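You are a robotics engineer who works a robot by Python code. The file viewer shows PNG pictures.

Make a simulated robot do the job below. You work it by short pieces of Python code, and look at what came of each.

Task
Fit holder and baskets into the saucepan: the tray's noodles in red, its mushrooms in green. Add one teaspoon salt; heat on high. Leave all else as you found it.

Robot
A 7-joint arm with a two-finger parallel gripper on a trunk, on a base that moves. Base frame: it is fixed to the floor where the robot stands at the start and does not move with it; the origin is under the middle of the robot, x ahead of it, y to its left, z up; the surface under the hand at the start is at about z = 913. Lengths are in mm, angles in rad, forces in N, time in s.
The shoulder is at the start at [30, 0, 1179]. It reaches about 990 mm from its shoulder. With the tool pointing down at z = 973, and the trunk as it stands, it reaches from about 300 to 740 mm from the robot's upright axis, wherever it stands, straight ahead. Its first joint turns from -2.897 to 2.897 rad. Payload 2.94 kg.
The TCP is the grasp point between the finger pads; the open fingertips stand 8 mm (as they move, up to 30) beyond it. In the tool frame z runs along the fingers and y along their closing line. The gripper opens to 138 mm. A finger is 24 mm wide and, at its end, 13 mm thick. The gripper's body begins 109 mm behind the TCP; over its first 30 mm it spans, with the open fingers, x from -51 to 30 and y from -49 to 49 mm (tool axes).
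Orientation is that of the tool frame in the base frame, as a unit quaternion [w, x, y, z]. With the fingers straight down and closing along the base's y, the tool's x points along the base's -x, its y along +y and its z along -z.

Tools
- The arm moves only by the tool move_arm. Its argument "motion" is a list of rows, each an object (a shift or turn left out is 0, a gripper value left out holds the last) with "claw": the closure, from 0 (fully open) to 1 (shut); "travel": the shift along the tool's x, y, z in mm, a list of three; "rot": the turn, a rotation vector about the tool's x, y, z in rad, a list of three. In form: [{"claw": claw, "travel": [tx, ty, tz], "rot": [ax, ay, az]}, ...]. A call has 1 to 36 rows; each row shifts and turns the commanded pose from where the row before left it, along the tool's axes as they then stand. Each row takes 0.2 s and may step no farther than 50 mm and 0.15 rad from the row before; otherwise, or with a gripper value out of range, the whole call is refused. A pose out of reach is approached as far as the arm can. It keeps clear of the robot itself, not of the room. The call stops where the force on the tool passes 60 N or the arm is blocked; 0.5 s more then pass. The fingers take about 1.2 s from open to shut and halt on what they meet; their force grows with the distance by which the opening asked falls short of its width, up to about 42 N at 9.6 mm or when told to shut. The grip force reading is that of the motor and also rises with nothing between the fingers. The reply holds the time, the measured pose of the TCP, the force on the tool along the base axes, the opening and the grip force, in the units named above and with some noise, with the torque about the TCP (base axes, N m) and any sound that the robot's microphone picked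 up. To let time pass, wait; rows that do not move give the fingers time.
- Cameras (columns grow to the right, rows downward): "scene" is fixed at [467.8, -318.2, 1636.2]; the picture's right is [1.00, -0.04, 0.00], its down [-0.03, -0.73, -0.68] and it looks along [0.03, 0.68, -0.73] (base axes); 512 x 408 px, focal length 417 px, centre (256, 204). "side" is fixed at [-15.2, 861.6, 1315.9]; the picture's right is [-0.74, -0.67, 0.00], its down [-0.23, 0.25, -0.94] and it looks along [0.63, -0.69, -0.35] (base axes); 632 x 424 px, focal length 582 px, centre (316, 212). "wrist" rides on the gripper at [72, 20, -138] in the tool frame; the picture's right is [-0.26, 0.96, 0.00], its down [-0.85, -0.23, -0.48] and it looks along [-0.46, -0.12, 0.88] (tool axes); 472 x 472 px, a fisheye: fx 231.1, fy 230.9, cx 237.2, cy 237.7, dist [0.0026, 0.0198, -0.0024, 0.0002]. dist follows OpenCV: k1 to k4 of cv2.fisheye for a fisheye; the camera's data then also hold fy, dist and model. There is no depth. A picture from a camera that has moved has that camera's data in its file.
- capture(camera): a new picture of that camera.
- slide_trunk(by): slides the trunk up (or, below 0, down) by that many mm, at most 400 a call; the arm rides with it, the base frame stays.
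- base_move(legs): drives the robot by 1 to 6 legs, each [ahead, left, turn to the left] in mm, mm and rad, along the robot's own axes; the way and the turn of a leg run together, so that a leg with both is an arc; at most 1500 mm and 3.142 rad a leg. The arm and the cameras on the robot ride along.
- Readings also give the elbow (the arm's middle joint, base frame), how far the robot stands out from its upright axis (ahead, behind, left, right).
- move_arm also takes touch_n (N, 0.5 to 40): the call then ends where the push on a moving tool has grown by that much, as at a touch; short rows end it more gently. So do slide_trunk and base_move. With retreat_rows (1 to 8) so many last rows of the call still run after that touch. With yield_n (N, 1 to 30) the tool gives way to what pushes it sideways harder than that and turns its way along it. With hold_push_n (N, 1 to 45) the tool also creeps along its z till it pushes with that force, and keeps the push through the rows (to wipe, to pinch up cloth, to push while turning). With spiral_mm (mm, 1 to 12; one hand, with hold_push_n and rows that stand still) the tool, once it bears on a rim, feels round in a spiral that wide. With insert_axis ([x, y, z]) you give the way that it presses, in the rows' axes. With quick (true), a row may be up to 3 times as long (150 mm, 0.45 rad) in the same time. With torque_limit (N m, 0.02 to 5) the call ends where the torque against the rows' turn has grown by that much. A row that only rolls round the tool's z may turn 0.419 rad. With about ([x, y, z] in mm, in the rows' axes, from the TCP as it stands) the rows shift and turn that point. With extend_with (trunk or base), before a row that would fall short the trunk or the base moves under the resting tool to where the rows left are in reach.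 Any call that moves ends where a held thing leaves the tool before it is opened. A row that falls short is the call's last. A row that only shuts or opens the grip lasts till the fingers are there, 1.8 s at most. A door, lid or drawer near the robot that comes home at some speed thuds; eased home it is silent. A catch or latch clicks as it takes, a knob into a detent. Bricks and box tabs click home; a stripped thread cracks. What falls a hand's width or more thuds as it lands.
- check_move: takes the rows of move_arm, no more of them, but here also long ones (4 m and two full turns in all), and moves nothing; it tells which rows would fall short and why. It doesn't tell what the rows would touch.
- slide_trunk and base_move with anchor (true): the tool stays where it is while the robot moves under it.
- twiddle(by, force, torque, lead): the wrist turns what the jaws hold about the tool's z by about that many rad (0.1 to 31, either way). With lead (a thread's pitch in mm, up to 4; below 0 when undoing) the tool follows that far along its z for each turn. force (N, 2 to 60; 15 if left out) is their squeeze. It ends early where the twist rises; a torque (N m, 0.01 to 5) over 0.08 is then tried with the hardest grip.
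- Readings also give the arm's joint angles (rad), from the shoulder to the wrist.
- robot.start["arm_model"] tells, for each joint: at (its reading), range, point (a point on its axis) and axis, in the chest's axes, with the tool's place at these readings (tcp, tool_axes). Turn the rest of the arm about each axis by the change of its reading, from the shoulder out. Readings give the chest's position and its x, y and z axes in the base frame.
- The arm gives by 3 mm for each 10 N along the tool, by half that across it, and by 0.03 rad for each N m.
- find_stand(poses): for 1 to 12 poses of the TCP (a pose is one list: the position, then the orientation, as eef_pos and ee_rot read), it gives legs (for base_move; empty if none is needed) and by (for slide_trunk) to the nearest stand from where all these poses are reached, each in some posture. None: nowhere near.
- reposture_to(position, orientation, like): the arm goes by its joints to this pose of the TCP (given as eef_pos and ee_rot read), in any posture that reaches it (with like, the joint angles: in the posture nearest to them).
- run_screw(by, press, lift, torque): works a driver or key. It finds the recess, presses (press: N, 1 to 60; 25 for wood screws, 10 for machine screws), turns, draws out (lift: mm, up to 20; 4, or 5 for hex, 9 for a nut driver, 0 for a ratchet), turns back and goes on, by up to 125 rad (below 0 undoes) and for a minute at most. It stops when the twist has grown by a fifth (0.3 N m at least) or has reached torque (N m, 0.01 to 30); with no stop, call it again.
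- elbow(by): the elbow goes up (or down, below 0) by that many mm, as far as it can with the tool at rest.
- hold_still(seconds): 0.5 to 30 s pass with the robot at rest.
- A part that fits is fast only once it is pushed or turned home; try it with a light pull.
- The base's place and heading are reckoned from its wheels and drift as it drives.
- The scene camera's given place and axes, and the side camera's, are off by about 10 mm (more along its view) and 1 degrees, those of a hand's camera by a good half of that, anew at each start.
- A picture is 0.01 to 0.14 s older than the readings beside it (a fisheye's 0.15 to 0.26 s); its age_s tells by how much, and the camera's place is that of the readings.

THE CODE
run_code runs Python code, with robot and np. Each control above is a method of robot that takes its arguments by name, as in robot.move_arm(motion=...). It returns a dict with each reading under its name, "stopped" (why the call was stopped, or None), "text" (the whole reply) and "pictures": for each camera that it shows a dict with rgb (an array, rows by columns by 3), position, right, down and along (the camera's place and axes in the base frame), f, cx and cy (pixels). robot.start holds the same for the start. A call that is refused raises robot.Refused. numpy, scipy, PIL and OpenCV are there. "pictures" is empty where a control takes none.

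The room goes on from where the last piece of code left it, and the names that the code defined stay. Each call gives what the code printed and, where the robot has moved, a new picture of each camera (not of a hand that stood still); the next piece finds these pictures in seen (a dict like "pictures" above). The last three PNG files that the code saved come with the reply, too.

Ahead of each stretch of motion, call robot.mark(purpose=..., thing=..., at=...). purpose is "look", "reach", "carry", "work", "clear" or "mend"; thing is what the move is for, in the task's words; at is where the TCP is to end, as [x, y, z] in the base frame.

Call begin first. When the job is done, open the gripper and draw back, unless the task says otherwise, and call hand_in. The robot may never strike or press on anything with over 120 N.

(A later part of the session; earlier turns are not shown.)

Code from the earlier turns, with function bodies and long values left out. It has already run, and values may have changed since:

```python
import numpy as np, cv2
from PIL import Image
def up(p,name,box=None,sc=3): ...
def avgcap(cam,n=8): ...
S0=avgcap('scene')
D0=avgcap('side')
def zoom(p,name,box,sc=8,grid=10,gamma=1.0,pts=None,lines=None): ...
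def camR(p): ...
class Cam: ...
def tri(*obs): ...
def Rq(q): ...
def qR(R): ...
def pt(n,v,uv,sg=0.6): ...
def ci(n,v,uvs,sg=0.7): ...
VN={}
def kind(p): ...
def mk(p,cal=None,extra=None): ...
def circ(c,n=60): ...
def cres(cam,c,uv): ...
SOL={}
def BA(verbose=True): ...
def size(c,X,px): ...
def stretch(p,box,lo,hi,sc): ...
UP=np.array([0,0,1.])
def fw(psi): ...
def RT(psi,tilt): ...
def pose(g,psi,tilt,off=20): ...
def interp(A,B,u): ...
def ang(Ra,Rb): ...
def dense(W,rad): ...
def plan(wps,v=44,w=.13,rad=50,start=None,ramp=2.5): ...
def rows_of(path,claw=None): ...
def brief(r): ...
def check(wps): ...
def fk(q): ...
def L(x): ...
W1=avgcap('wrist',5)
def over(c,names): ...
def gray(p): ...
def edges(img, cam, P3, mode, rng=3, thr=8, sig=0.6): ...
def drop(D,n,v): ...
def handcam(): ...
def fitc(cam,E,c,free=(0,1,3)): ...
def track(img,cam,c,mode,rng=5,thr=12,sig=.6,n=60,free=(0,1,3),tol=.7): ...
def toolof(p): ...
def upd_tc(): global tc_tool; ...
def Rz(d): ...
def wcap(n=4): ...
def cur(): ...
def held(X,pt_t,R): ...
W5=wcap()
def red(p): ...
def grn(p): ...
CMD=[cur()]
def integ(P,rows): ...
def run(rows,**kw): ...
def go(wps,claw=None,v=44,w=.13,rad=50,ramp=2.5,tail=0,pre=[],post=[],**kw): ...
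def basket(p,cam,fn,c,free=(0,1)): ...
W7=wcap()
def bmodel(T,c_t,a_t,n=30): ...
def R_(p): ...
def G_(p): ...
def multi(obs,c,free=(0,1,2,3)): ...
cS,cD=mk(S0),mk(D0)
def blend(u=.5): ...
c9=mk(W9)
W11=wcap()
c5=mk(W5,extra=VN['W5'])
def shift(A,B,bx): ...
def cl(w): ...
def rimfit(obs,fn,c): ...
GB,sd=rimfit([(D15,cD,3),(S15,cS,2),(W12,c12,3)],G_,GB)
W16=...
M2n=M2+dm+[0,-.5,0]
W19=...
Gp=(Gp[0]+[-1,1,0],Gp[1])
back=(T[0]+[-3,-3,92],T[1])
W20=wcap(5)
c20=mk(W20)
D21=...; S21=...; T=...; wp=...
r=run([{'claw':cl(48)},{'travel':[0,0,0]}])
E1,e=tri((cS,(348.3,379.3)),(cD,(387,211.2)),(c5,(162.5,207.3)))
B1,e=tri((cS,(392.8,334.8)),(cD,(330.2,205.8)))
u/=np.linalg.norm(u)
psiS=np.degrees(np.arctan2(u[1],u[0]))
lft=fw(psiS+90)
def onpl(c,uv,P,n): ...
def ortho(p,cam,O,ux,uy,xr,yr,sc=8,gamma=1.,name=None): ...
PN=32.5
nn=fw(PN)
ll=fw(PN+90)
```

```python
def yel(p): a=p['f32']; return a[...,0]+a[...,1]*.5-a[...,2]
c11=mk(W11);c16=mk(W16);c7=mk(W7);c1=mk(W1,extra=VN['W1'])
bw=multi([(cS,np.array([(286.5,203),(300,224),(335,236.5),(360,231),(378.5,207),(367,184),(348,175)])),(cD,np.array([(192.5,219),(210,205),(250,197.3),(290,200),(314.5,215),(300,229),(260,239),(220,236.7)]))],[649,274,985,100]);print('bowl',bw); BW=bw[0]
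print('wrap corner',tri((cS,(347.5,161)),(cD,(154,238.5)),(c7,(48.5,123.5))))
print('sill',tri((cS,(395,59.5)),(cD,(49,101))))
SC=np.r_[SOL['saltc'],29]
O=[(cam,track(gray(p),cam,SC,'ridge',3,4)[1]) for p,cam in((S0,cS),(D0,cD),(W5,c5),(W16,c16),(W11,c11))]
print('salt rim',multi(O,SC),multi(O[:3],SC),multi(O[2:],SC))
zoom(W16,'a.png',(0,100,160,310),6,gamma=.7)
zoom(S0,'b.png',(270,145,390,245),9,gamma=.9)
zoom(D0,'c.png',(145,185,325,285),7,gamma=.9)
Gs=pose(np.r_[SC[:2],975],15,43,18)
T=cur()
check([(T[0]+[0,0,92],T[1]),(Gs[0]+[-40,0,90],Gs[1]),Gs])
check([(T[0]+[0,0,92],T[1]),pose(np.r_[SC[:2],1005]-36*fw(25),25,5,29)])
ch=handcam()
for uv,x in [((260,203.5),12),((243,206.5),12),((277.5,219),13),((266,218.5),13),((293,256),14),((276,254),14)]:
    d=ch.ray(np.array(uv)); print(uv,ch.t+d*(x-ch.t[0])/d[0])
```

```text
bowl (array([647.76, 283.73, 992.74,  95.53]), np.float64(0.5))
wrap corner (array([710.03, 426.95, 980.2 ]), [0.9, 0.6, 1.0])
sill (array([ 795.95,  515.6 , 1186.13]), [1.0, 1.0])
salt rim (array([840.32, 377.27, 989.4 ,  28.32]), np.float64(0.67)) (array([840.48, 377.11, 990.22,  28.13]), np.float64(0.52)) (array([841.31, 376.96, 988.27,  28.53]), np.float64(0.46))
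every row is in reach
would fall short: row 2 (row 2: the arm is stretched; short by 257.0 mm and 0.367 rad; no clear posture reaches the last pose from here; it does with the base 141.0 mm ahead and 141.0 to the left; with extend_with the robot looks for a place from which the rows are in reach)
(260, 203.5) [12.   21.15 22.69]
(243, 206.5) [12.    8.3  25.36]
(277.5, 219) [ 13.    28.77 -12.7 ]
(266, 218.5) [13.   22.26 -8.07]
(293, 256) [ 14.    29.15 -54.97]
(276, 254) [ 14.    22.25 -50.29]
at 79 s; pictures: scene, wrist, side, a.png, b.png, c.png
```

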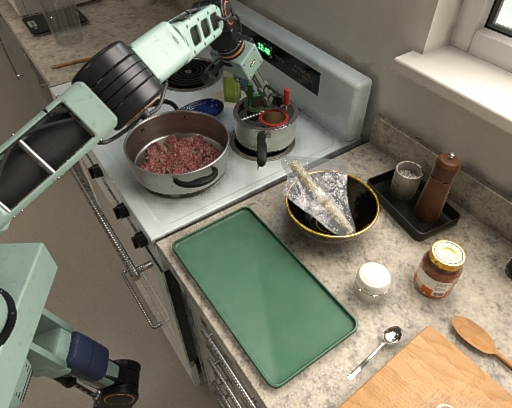

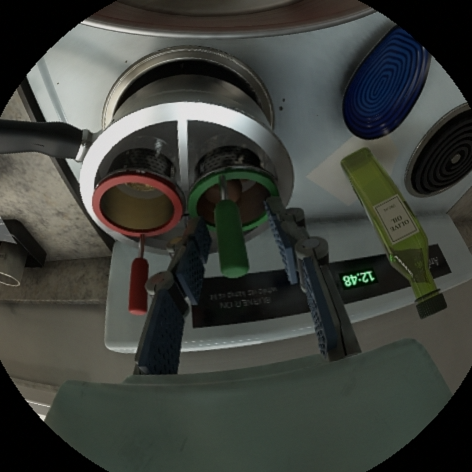

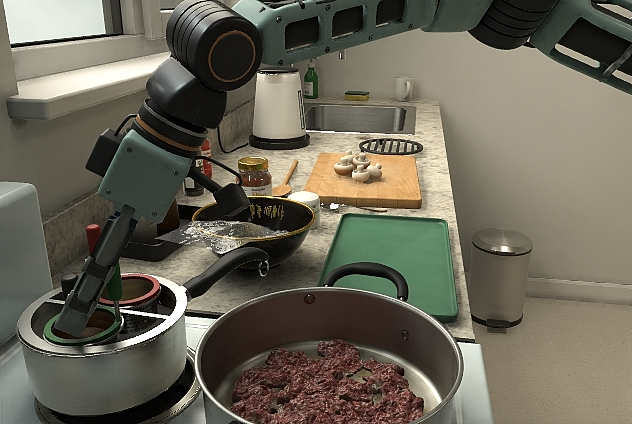

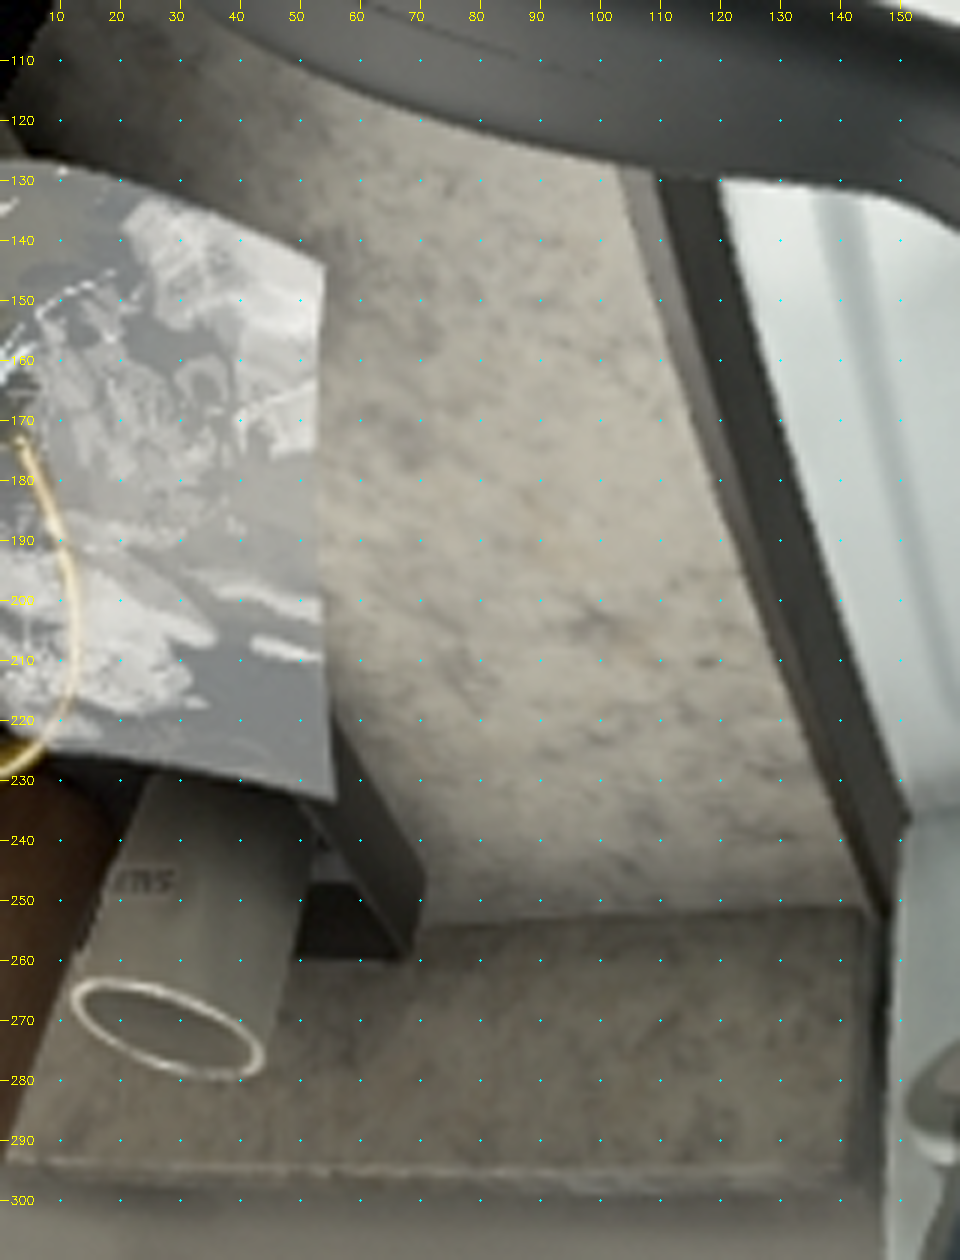

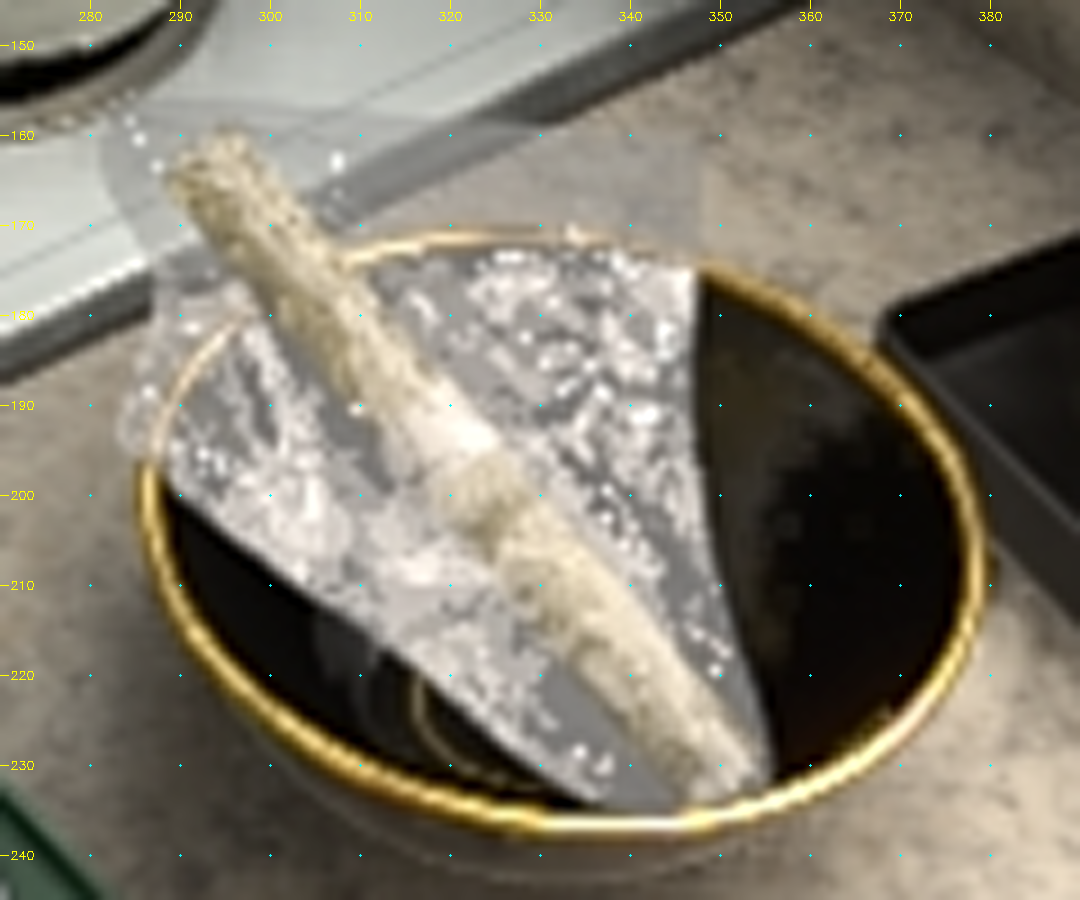

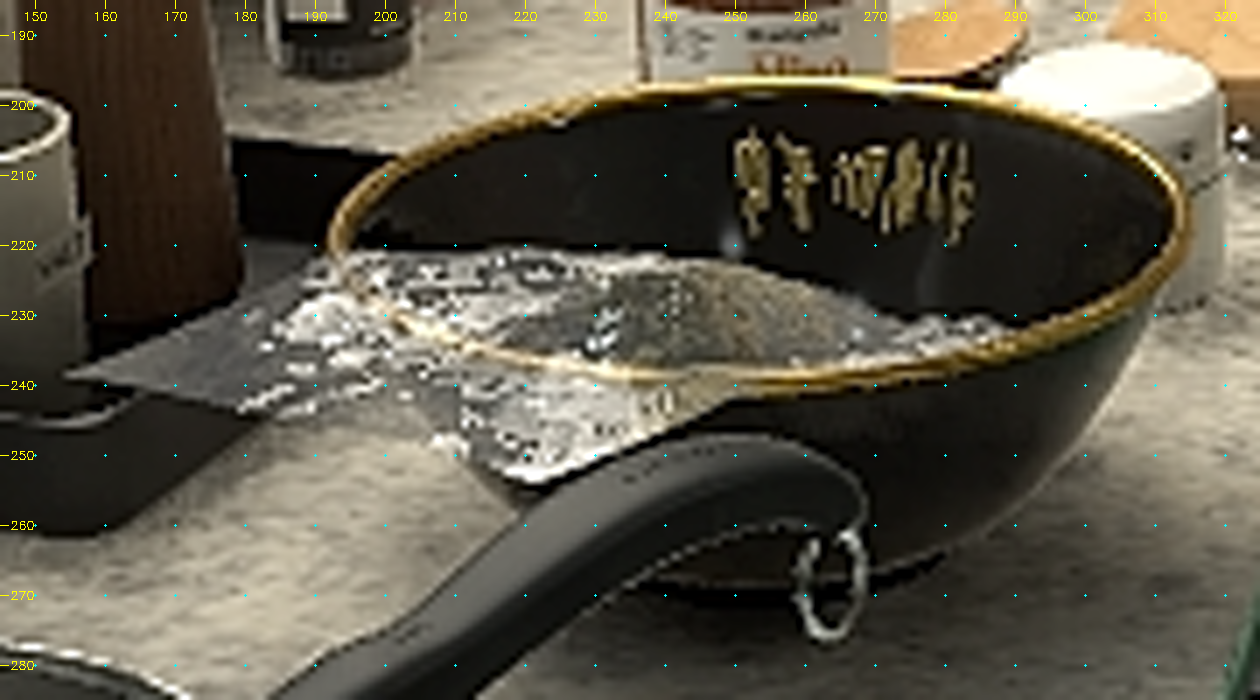

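```python
SC=np.array([840.6,377.2,989.6,28.3])
blend(); T=cur()
Gs=pose(np.r_[SC[:2],974],15,43,17)
pre=(Gs[0]-55*Gs[1][:,2],Gs[1])
wp=[(T[0]+[-3,-3,100],T[1]),(np.array([705,410,1135.]),RT(20,41)),pre]
check(wp+[Gs])
robot.mark(purpose='reach',thing='salt cup',at=L(Gs[0]))
r=go(wp,claw=lambda i,n: None if i<7 else cl(72),rad=[28,70],tail=1,ramp=3.5)
W23=wcap(6); c23=mk(W23); T=cur()
a,E,sd=track(gray(W23),c23,SC,'ridge',4,4); a,res=fitc(c23,E,np.r_[a[:3],28.3],(0,1,2)); print(a,len(E),sd)
print(multi([(c23,E)]+O,SC))
zoom(W23,'a.png',(110,110,330,330),6,grid=10,gamma=.7,pts=c23.proj(np.vstack([circ(SC,30),circ(np.r_[SOL['mill'][:2],975,24],30)])))
```

```text
cmd-meas rot [ 0.04 -0.07 -0.31] pos [ 0.38  0.13 -1.14]
every row is in reach
{'stopped': None, 'clock': 82.5, 'eef_pos': [795.3, 365.8, 1024.8], 'force': [0.0, -0.3, -0.1], 'moment': [-0.02, -0.03, -0.03], 'width': 72.3, 'grasp_force': 0.1, 'joint angles': [-0.206, 1.15, 0.712, 0.911, -1.236, 0.672, 0.848], 'trunk travel left (down, up)': [-400.0, 54.0]}
  EXTRA ["joints allow a turn about the tool's z of: [2.269, -3.84]"]
  rows 16 err [ 2.13  1.31 -1.86] [0.04 0.28 0.47]
[839.33 377.16 992.17  28.3 ] 60 0.19250979092661355
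(array([840.92, 377.47, 990.23,  28.36]), np.float64(0.85))
at 82 s; pictures: scene, wrist, side, a.png
```

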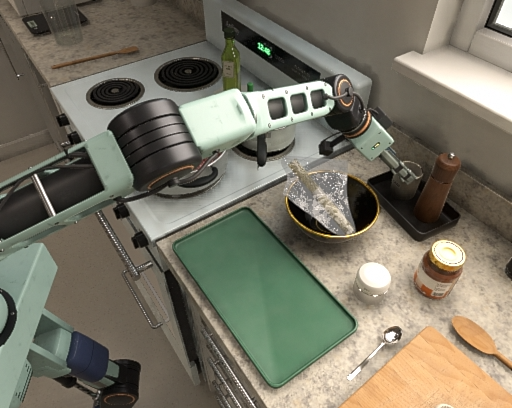

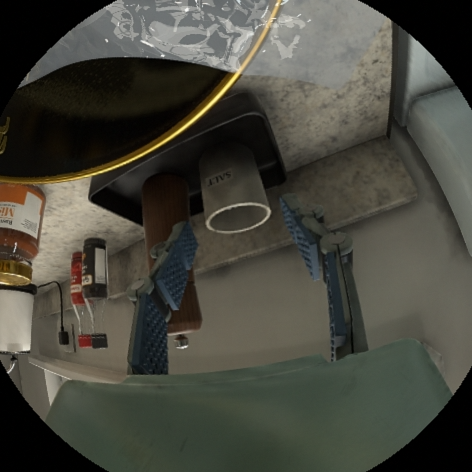

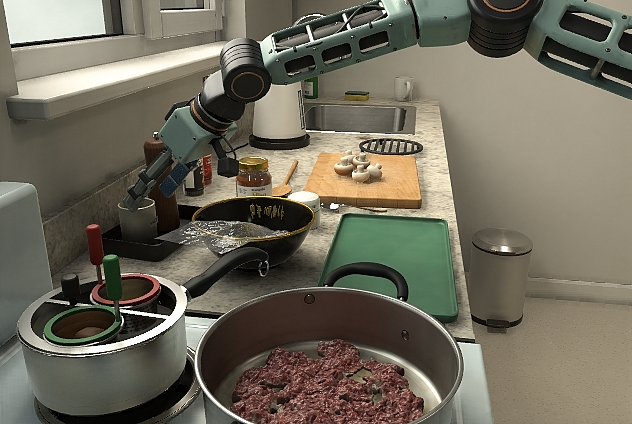

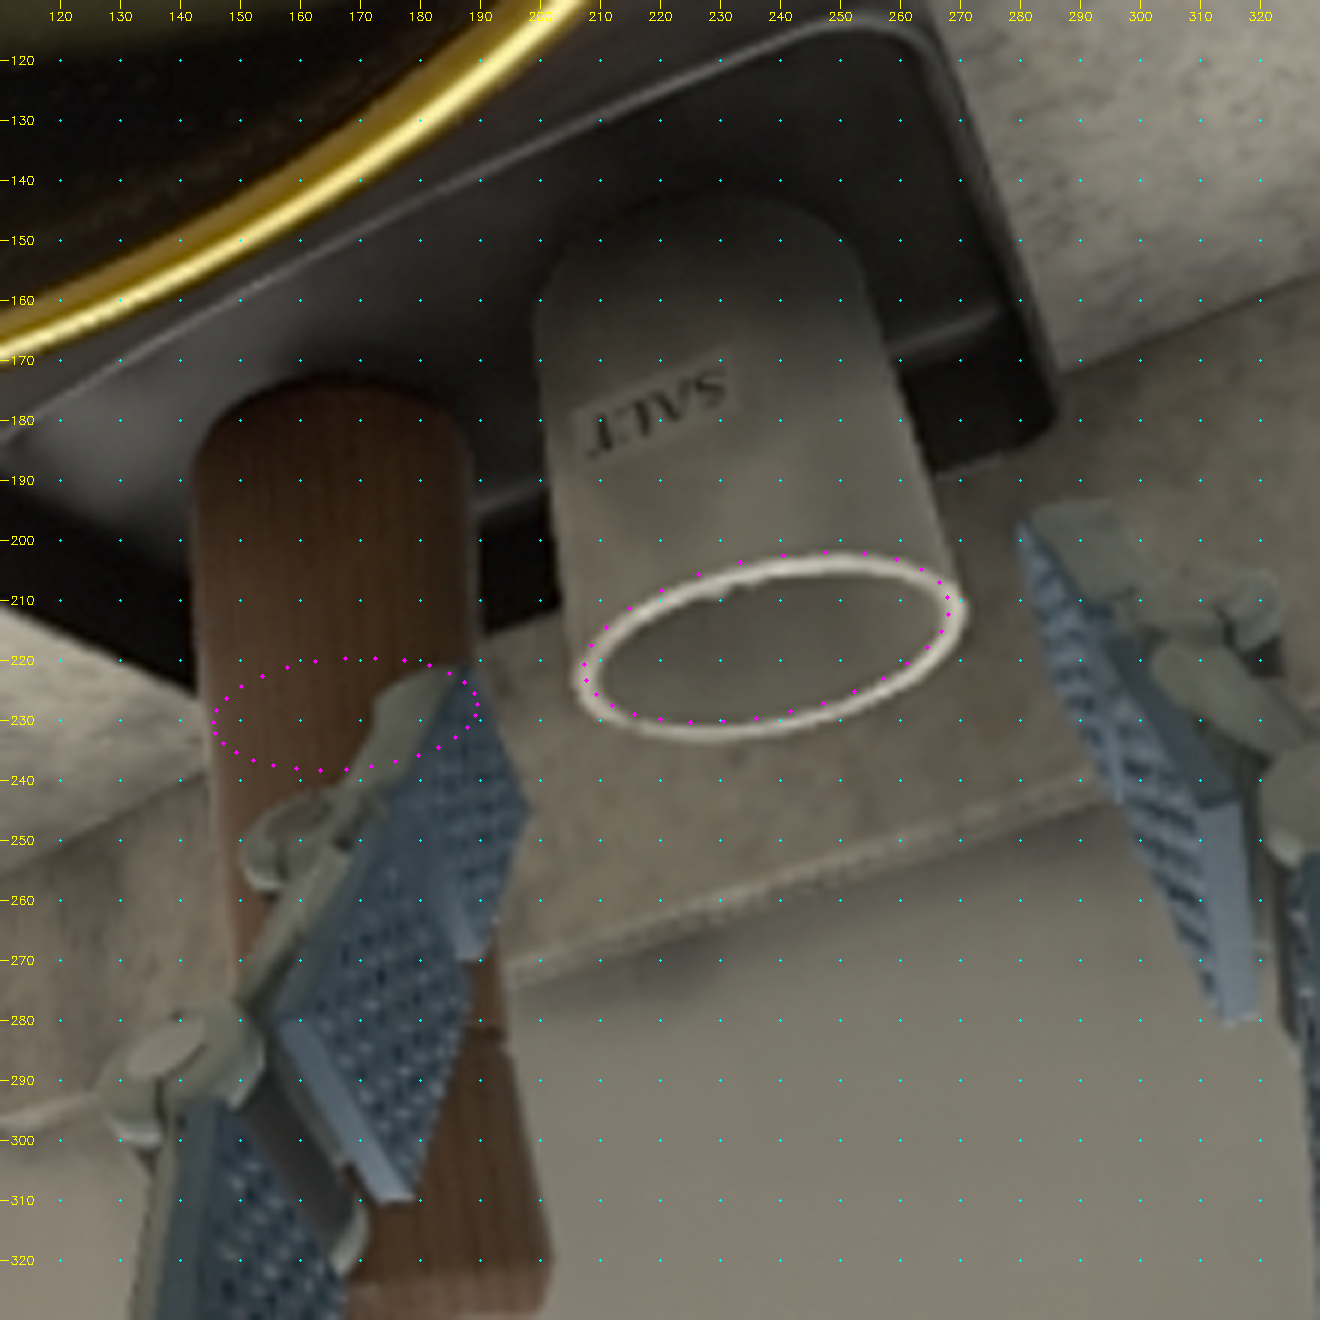

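```python
blend()
Gs=pose([839.6,377.2,975.5],15,43,16)
r=go([Gs],v=20,tail=1)
if not r['stopped'] and np.abs(r['force']).max()<2.5:
    r=run([{'claw':cl(53.5)}])
W24=wcap(4); c24=mk(W24); Tc=cur(); CMDc=CMD[0]
a,E,sd=track(gray(W24),c24,SC+[-1,0,2,0],'ridge',4,4); a,res=fitc(c24,E,np.r_[a[:3],28.3],(0,1,2)); print(a,len(E),sd); cup_t=Tc[1].T@(a[:3]-Tc[0]); print(cup_t)
zoom(W24,'a.png',(110,110,330,330),5,grid=10,gamma=.7,pts=c24.proj(circ(a,30)))
```

```text
cmd-meas rot [-0.02  0.25  0.35] pos [ 2.62  1.66 -0.81]
{'stopped': None, 'clock': 84.0, 'eef_pos': [825.6, 373.1, 988.3], 'force': [-0.6, 0.9, -0.3], 'moment': [-0.03, 0.01, -0.02], 'width': 72.3, 'grasp_force': 0.1, 'joint angles': [-0.286, 1.333, 0.731, 0.613, -1.196, 0.696, 0.693], 'trunk travel left (down, up)': [-400.0, 54.0]}
  EXTRA ["joints allow a turn about the tool's z of: [2.443, -3.665]"]
  rows 6 err [-3.46 -1.28  1.1 ] [-0.11 -0.21 -0.23]
{'stopped': None, 'clock': 84.5, 'eef_pos': [827.3, 372.9, 987.2], 'force': [-0.4, -0.6, 1.2], 'moment': [0.0, -0.01, -0.04], 'width': 57.7, 'grasp_force': 16.8, 'joint angles': [-0.283, 1.33, 0.73, 0.62, -1.197, 0.693, 0.696], 'trunk travel left (down, up)': [-400.0, 54.0]}
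  EXTRA ['mean force: [-0.3, -0.11, 0.11]', "joints allow a turn about the tool's z of: [2.443, -3.665]"]
[840.65 376.14 991.73  28.3 ] 59 0.28652017018092496
[-13.23   0.06   6.77]
at 85 s; pictures: scene, wrist, side, a.png
```

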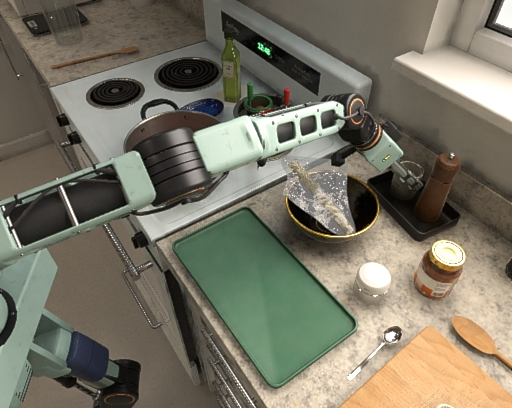

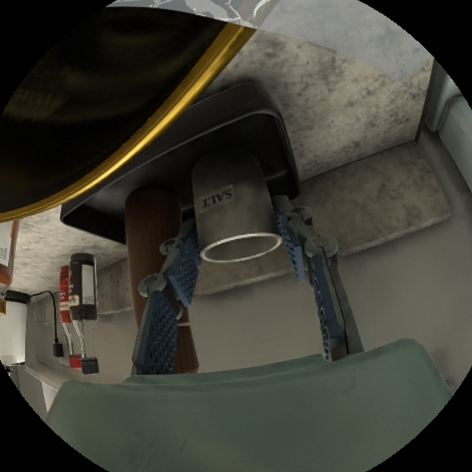

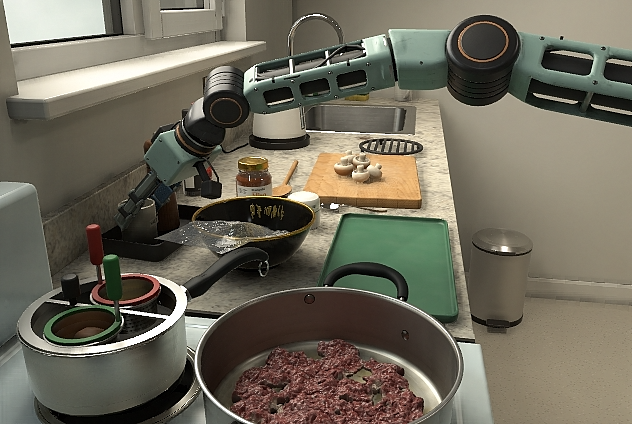

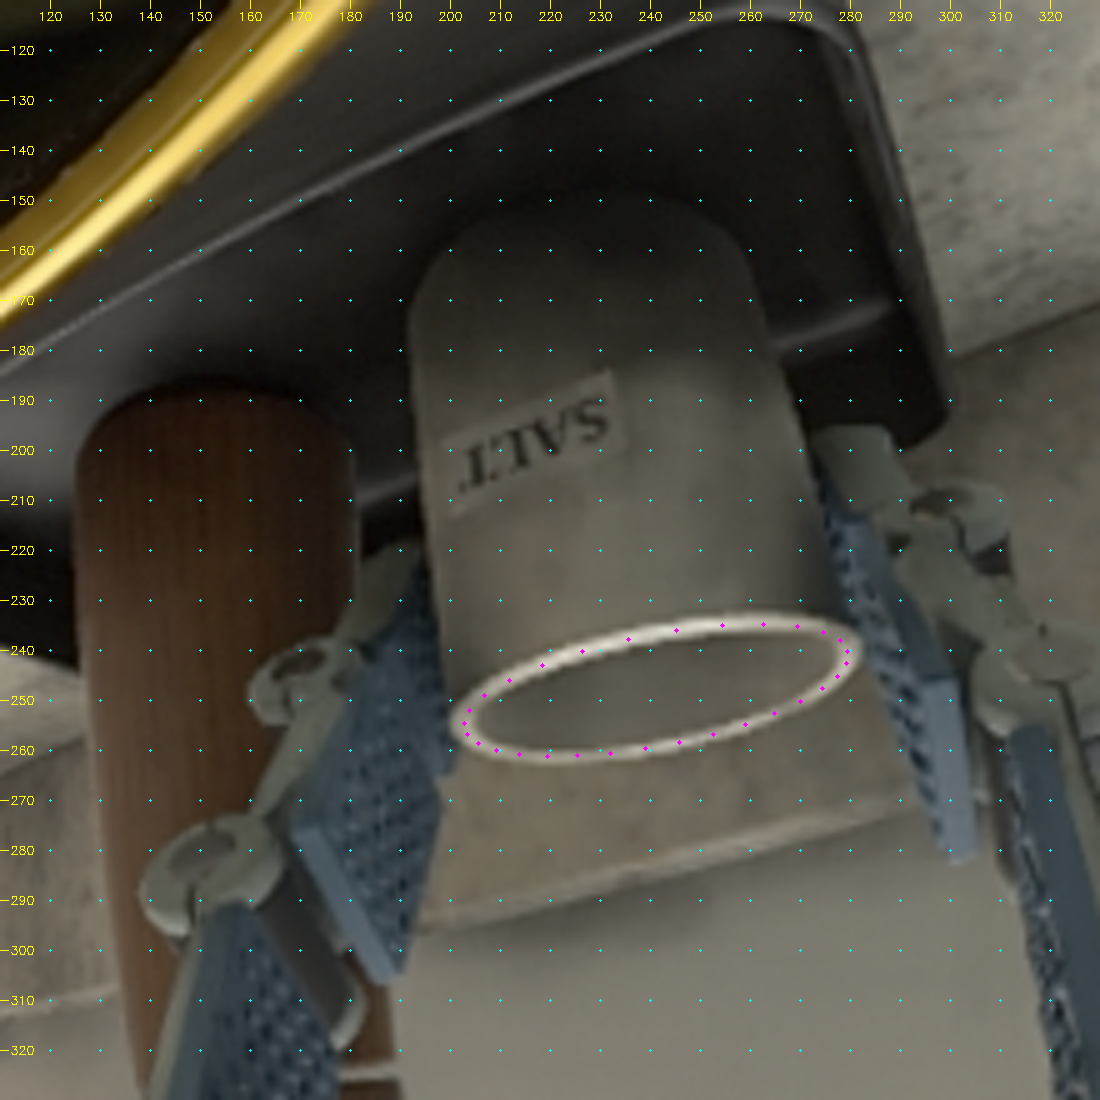

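```python
blend(); Rc=CMD[0][1]; a0=Tc[0]+Rc@cup_t; CUPHOME=(Tc[0].copy(),Rc.copy())
wp=[held(a0+[-4,-1,35],cup_t,Rc),held(a0+[-55,-15,118],cup_t,Rc),held([578,108,a0[2]+118],cup_t,Rc),held([572,98,a0[2]+12],cup_t,Rc)]
check(wp)
pp=plan(wp,40,.13,[25,45,45],ramp=3.5)
for P in pp:
    X=P[0]+P[1]@cup_t; print(L(X),'bottom',round(X[2]-76),'to bowl',round(np.linalg.norm(X[:2]-BW[:2])-98-30),'mill',round(np.linalg.norm(X[:2]-SOL['mill'][:2])-56))
robot.mark(purpose='carry',thing='salt cup',at=L(wp[-1][0]-[0,0,13]))
r=go(wp,v=40,rad=[25,45,45],ramp=3.5)
if not r['stopped'] and r['grasp_force']>5:
    T=cur(); r=go([(T[0]+[0,0,-20],CMD[0][1])],v=3,ramp=1,touch_n=3)
    W25=wcap(3); c25=mk(W25); T=cur(); print(T[0]+T[1]@cup_t)
```

```text
cmd-meas rot [-0.22 -0.3  -0.21] pos [-2.19 -1.96  0.4 ]
every row is in reach
[840.7, 376.1, 991.7] bottom 916 to bowl 86 mill 23
[840.0, 376.0, 997.0] bottom 921 to bowl 85 mill 23
[838.1, 375.5, 1012.8] bottom 937 to bowl 83 mill 24
[829.3, 373.1, 1037.7] bottom 962 to bowl 74 mill 26
[810.4, 367.9, 1069.4] bottom 993 to bowl 55 mill 35
[788.4, 357.1, 1096.9] bottom 1021 to bowl 31 mill 46
[763.1, 333.4, 1109.2] bottom 1033 to bowl -2 mill 61
[739.3, 304.7, 1109.7] bottom 1034 to bowl -34 mill 81
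[715.7, 275.9, 1109.7] bottom 1034 to bowl -60 mill 107
[692.1, 247.0, 1109.7] bottom 1034 to bowl -70 mill 137
[668.4, 218.2, 1109.7] bottom 1034 to bowl -59 mill 169
[644.8, 189.4, 1109.7] bottom 1034 to bowl -34 mill 203
[621.1, 160.6, 1109.7] bottom 1034 to bowl -2 mill 237
[597.6, 131.8, 1108.4] bottom 1032 to bowl 32 mill 272
[579.3, 109.0, 1087.5] bottom 1011 to bowl 60 mill 300
[574.7, 102.5, 1051.3] bottom 975 to bowl 67 mill 308
[573.2, 100.0, 1024.9] bottom 949 to bowl 70 mill 310
[572.3, 98.5, 1009.0] bottom 933 to bowl 72 mill 312
[572.0, 98.0, 1003.7] bottom 928 to bowl 73 mill 312
{'stopped': None, 'clock': 88.9, 'eef_pos': [559.2, 93.9, 999.8], 'force': [0.2, -0.8, -2.7], 'moment': [-0.01, 0.05, 0.01], 'width': 57.7, 'grasp_force': 16.2, 'joint angles': [0.71, 0.628, 0.976, 2.3, -2.386, 0.454, 2.011], 'trunk travel left (down, up)': [-400.0, 54.0]}
  EXTRA ["joints allow a turn about the tool's z of: [2.094, -5.585]"]
  rows 18 err [ 0.98 -0.36  0.2 ] [0.05 0.06 0.03]
{'stopped': "stopped in row 6: the force on the tool changed by as much as was asked; the commanded pose now lies on the row's line, as far along as the tool got", 'clock': 90.6, 'eef_pos': [559.4, 94.3, 988.2], 'force': [-0.3, 0.0, -3.2], 'moment': [0.01, 0.03, -0.02], 'width': 57.7, 'grasp_force': 17.1, 'joint angles': [0.705, 0.668, 0.974, 2.3, -2.409, 0.487, 2.012], 'trunk travel left (down, up)': [-400.0, 54.0]}
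  EXTRA ["joints allow a turn about the tool's z of: [2.094, -5.585]", "stopped in row 6: the force on the tool changed by as much as was asked; the commanded pose now lies on the row's line, as far along as the tool got"]
  rows 8 err [0.2 0.4 8.4] [0.05 0.06 0.03]
[572.86  98.3  993.02]
at 91 s; pictures: scene, wrist, side
```

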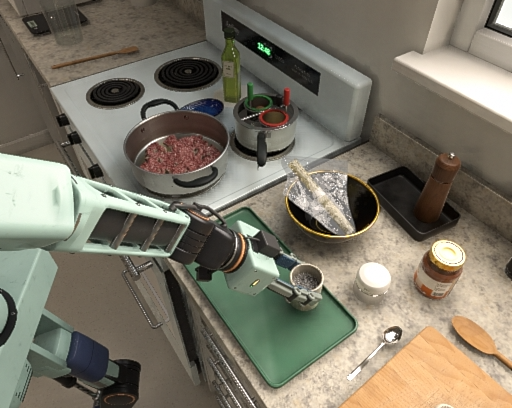

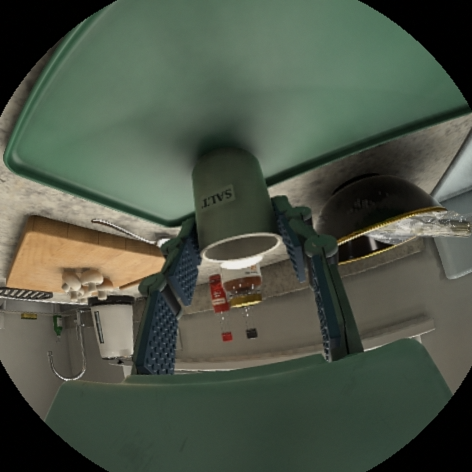

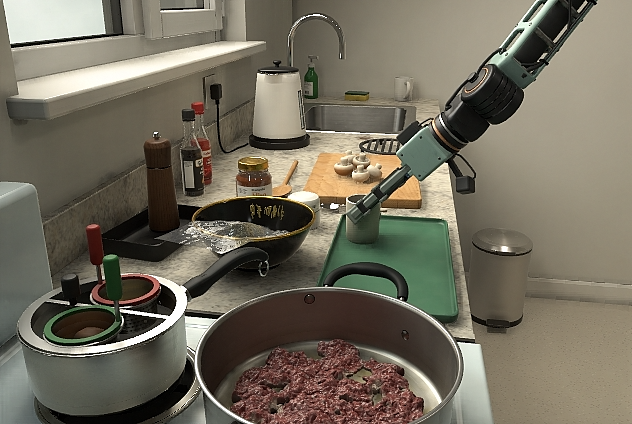

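```python
blend(); T=cur(); CUPSET=(T[0]+[0,0,-1],T[1])
robot.mark(purpose='clear',thing='salt cup',at=L(T[0]-70*T[1][:,2]))
r=run([{'travel':L(T[1].T@[0,0,-1.0])},{'claw':cl(74)}])
W26=wcap(5); c26=mk(W26); S26=avgcap('scene',4); D26=avgcap('side',4)
# fingertip corners seen by the side camera
for Wp,uvs,y in((W7,[(60,179.5),(82,190.3)],20.5),(W11,[(79.5,209.5),(103.5,222.8)],20.5),(W19,[(55.5,319.5),(80,330.5)],31.5)):
    P,R=toolof(Wp); print([R.T@(onpl(cD,q,P+y*R[:,1],R[:,1])-P) for q in uvs])
print('board corner top',tri((cS,(428.3,326.3)),(c9,(163,265.5))))
prof=np.array([[0,914.2],[12,913],[25,913.7],[41,917],[57,920.4],[75,923.4],[88,924.7],[98,923.8],[140,923]])
def spoon_pts():
    hs=np.arange(0,98,6.); H=np.c_[hs,0*hs,np.interp(hs,prof[:,0],prof[:,1])-923.3]
    a=np.linspace(0,2*np.pi,24,endpoint=False); return np.vstack([H,np.c_[118.7+21*np.cos(a),14*np.sin(a),0*a]])
SPM=spoon_pts(); SO=np.r_[E1[:2],923.3]-.7*lft; psiS=38.7; RS=Rz(psiS)
zoom(W26,'a.png',(10,195,190,285),8,gamma=.9,pts=c26.proj(SO+SPM@RS.T))
ortho(D21,cD,np.r_[E1[:2],0]-24*lft,fw(36.2),UP,(-100,170),(900,945),5,name='b.png')
zoom(S26,'c.png',(280,252,335,315),16,grid=5,gamma=.8)
```

```text
cmd-meas rot [-0.05 -0.03 -0.1 ] pos [-0.33  0.28  0.72]
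{'stopped': None, 'clock': 91.3, 'eef_pos': [559.1, 94.9, 987.9], 'force': [-0.3, -0.2, -0.5], 'moment': [0.02, -0.02, -0.02], 'width': 74.3, 'grasp_force': 0.0, 'joint angles': [0.705, 0.677, 0.972, 2.3, -2.414, 0.492, 2.012], 'trunk travel left (down, up)': [-400.0, 54.0]}
  EXTRA ["joints allow a turn about the tool's z of: [2.094, -5.585]"]
[array([-11.37,  20.5 ,  27.6 ]), array([12.14, 20.5 , 27.65])]
[array([-10.86,  20.5 ,  24.54]), array([12.71, 20.5 , 24.68])]
[array([-11.71,  31.5 ,  25.47]), array([12.68, 31.5 , 26.44])]
board corner top (array([787.37,  25.96, 932.13]), [0.3, 0.3])
at 91 s; pictures: scene, wrist, side, a.png, b.png, c.png
```

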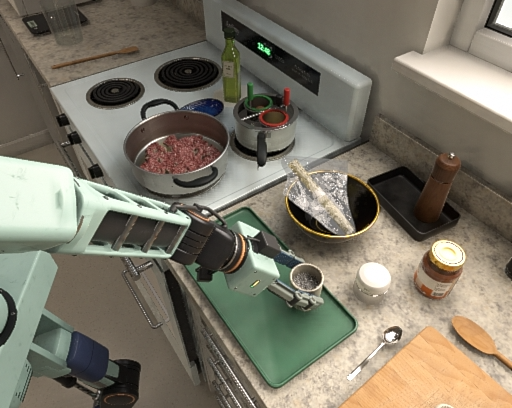

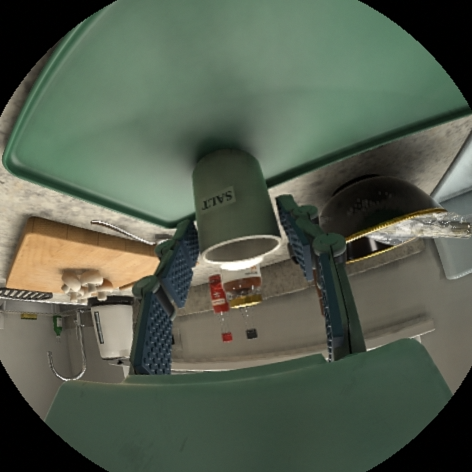

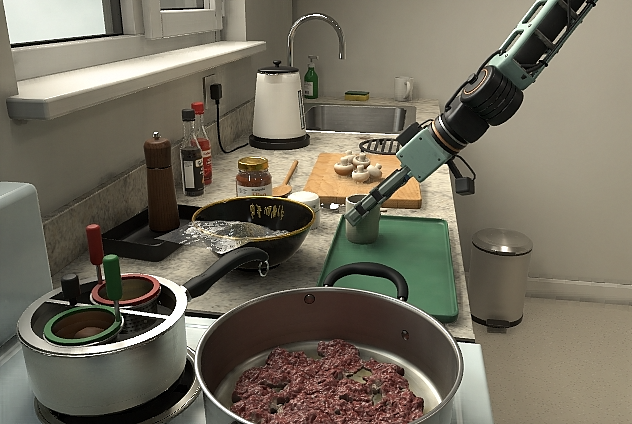

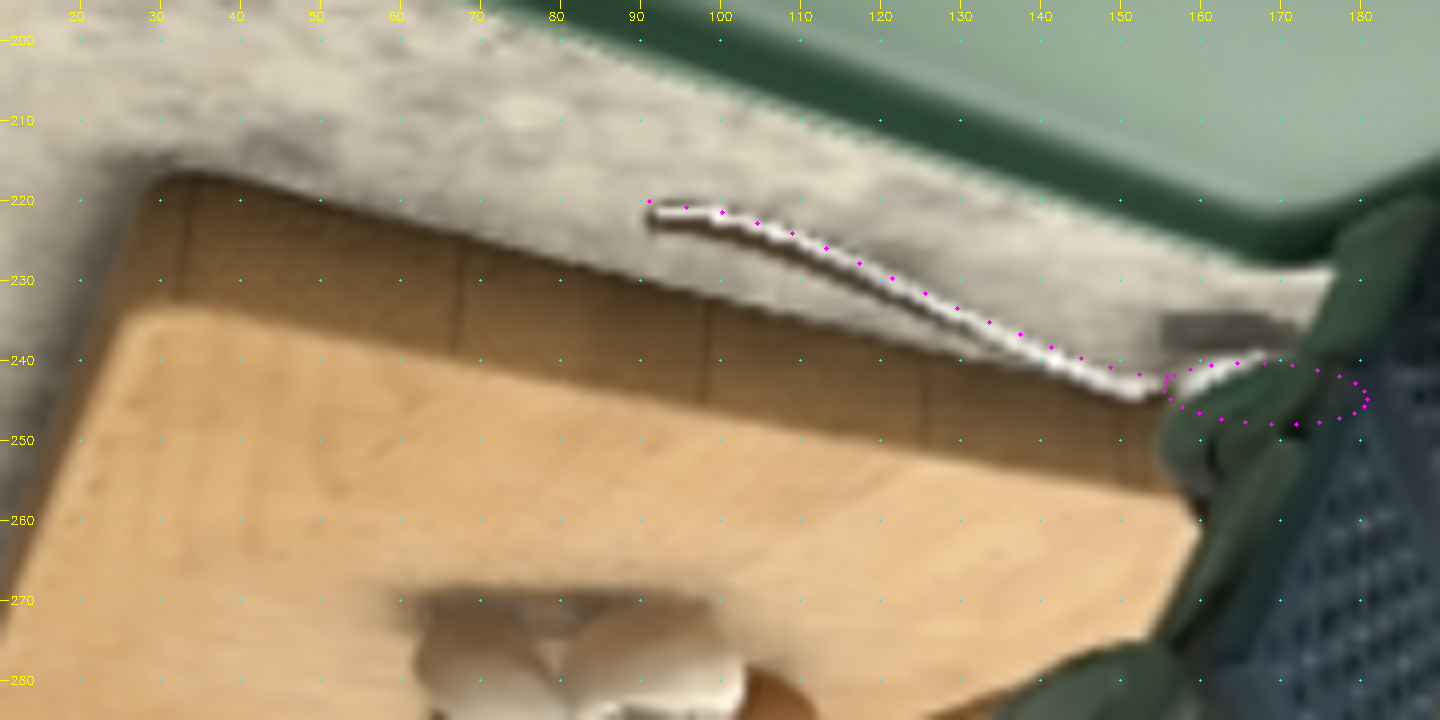

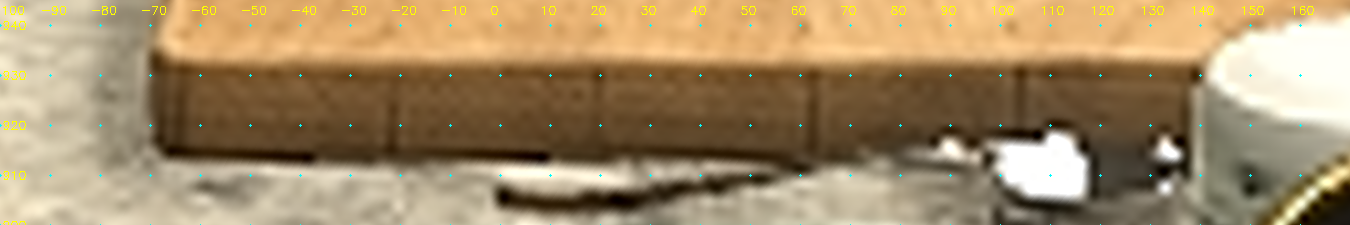

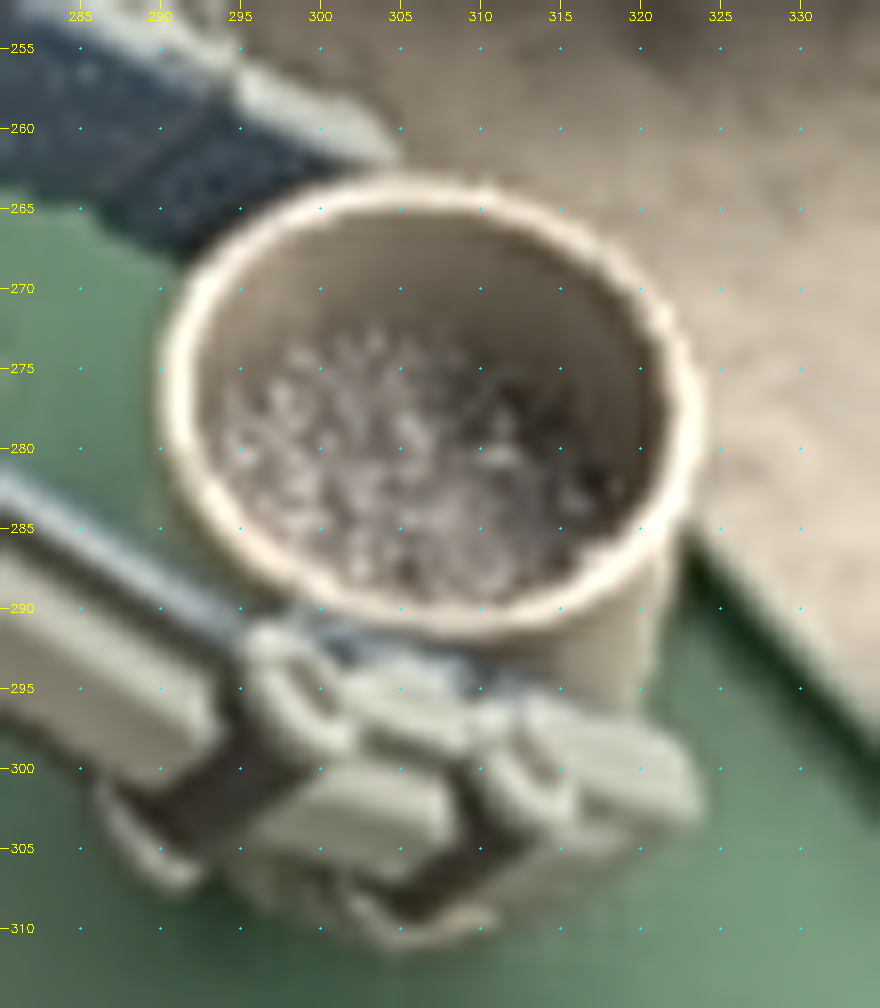

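```python
T=cur(); TG=42.; corner=np.array([12,0,26.5])
Rsp=RT(psiS,TG); Xc=SO+44*fw(psiS); Xc[2]=913
Gsp=held(Xc,corner,Rsp)
wp=[(T[0]-75*T[1][:,2]+[0,0,8],T[1]),(np.array([615,-25,1040.]),RT(35,TG)),(Gsp[0]+[0,0,26],Rsp)]
check(wp+[Gsp])
robot.mark(purpose='reach',thing='teaspoon',at=L(Gsp[0]))
r=go(wp,claw=lambda i,n: None if i<5 else cl(15.5),v=36,rad=[25,45],tail=2,ramp=3)
W27=wcap(5); c27=mk(W27); T=cur(); S27=avgcap('scene',4); D27=avgcap('side',4)
FP=np.array([[x,y,26.5] for x in(-12,12) for y in(-20.7,-7.7,7.7,20.7)])
zoom(W27,'a.png',(170,130,300,280),8,gamma=.9,pts=c27.proj(SO+SPM@RS.T))
zoom(S27,'b.png',(325,315,410,395),12,gamma=1,pts=cS.proj(np.vstack([SO+SPM@RS.T,T[0]+FP@T[1].T])))
zoom(D27,'c.png',(312,160,402,250),12,pts=cD.proj(np.vstack([T[0]+FP@T[1].T])))
```

```text
every row is in reach
{'stopped': None, 'clock': 94.5, 'eef_pos': [659.3, -35.4, 965.1], 'force': [-0.1, -0.7, -0.4], 'moment': [0.01, -0.02, 0.0], 'width': 14.9, 'grasp_force': 0.1, 'joint angles': [0.714, 0.824, 0.565, 1.742, -2.447, -0.347, 1.456], 'trunk travel left (down, up)': [-400.0, 54.0]}
  EXTRA ['mean force: [0.19, -0.02, -0.18]', "joints allow a turn about the tool's z of: [1.92, -4.712]"]
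  rows 12 err [ 0.28 -1.08 -1.62] [-0.04  0.12  0.09]
at 95 s; pictures: scene, wrist, side, a.png, b.png, c.png
```

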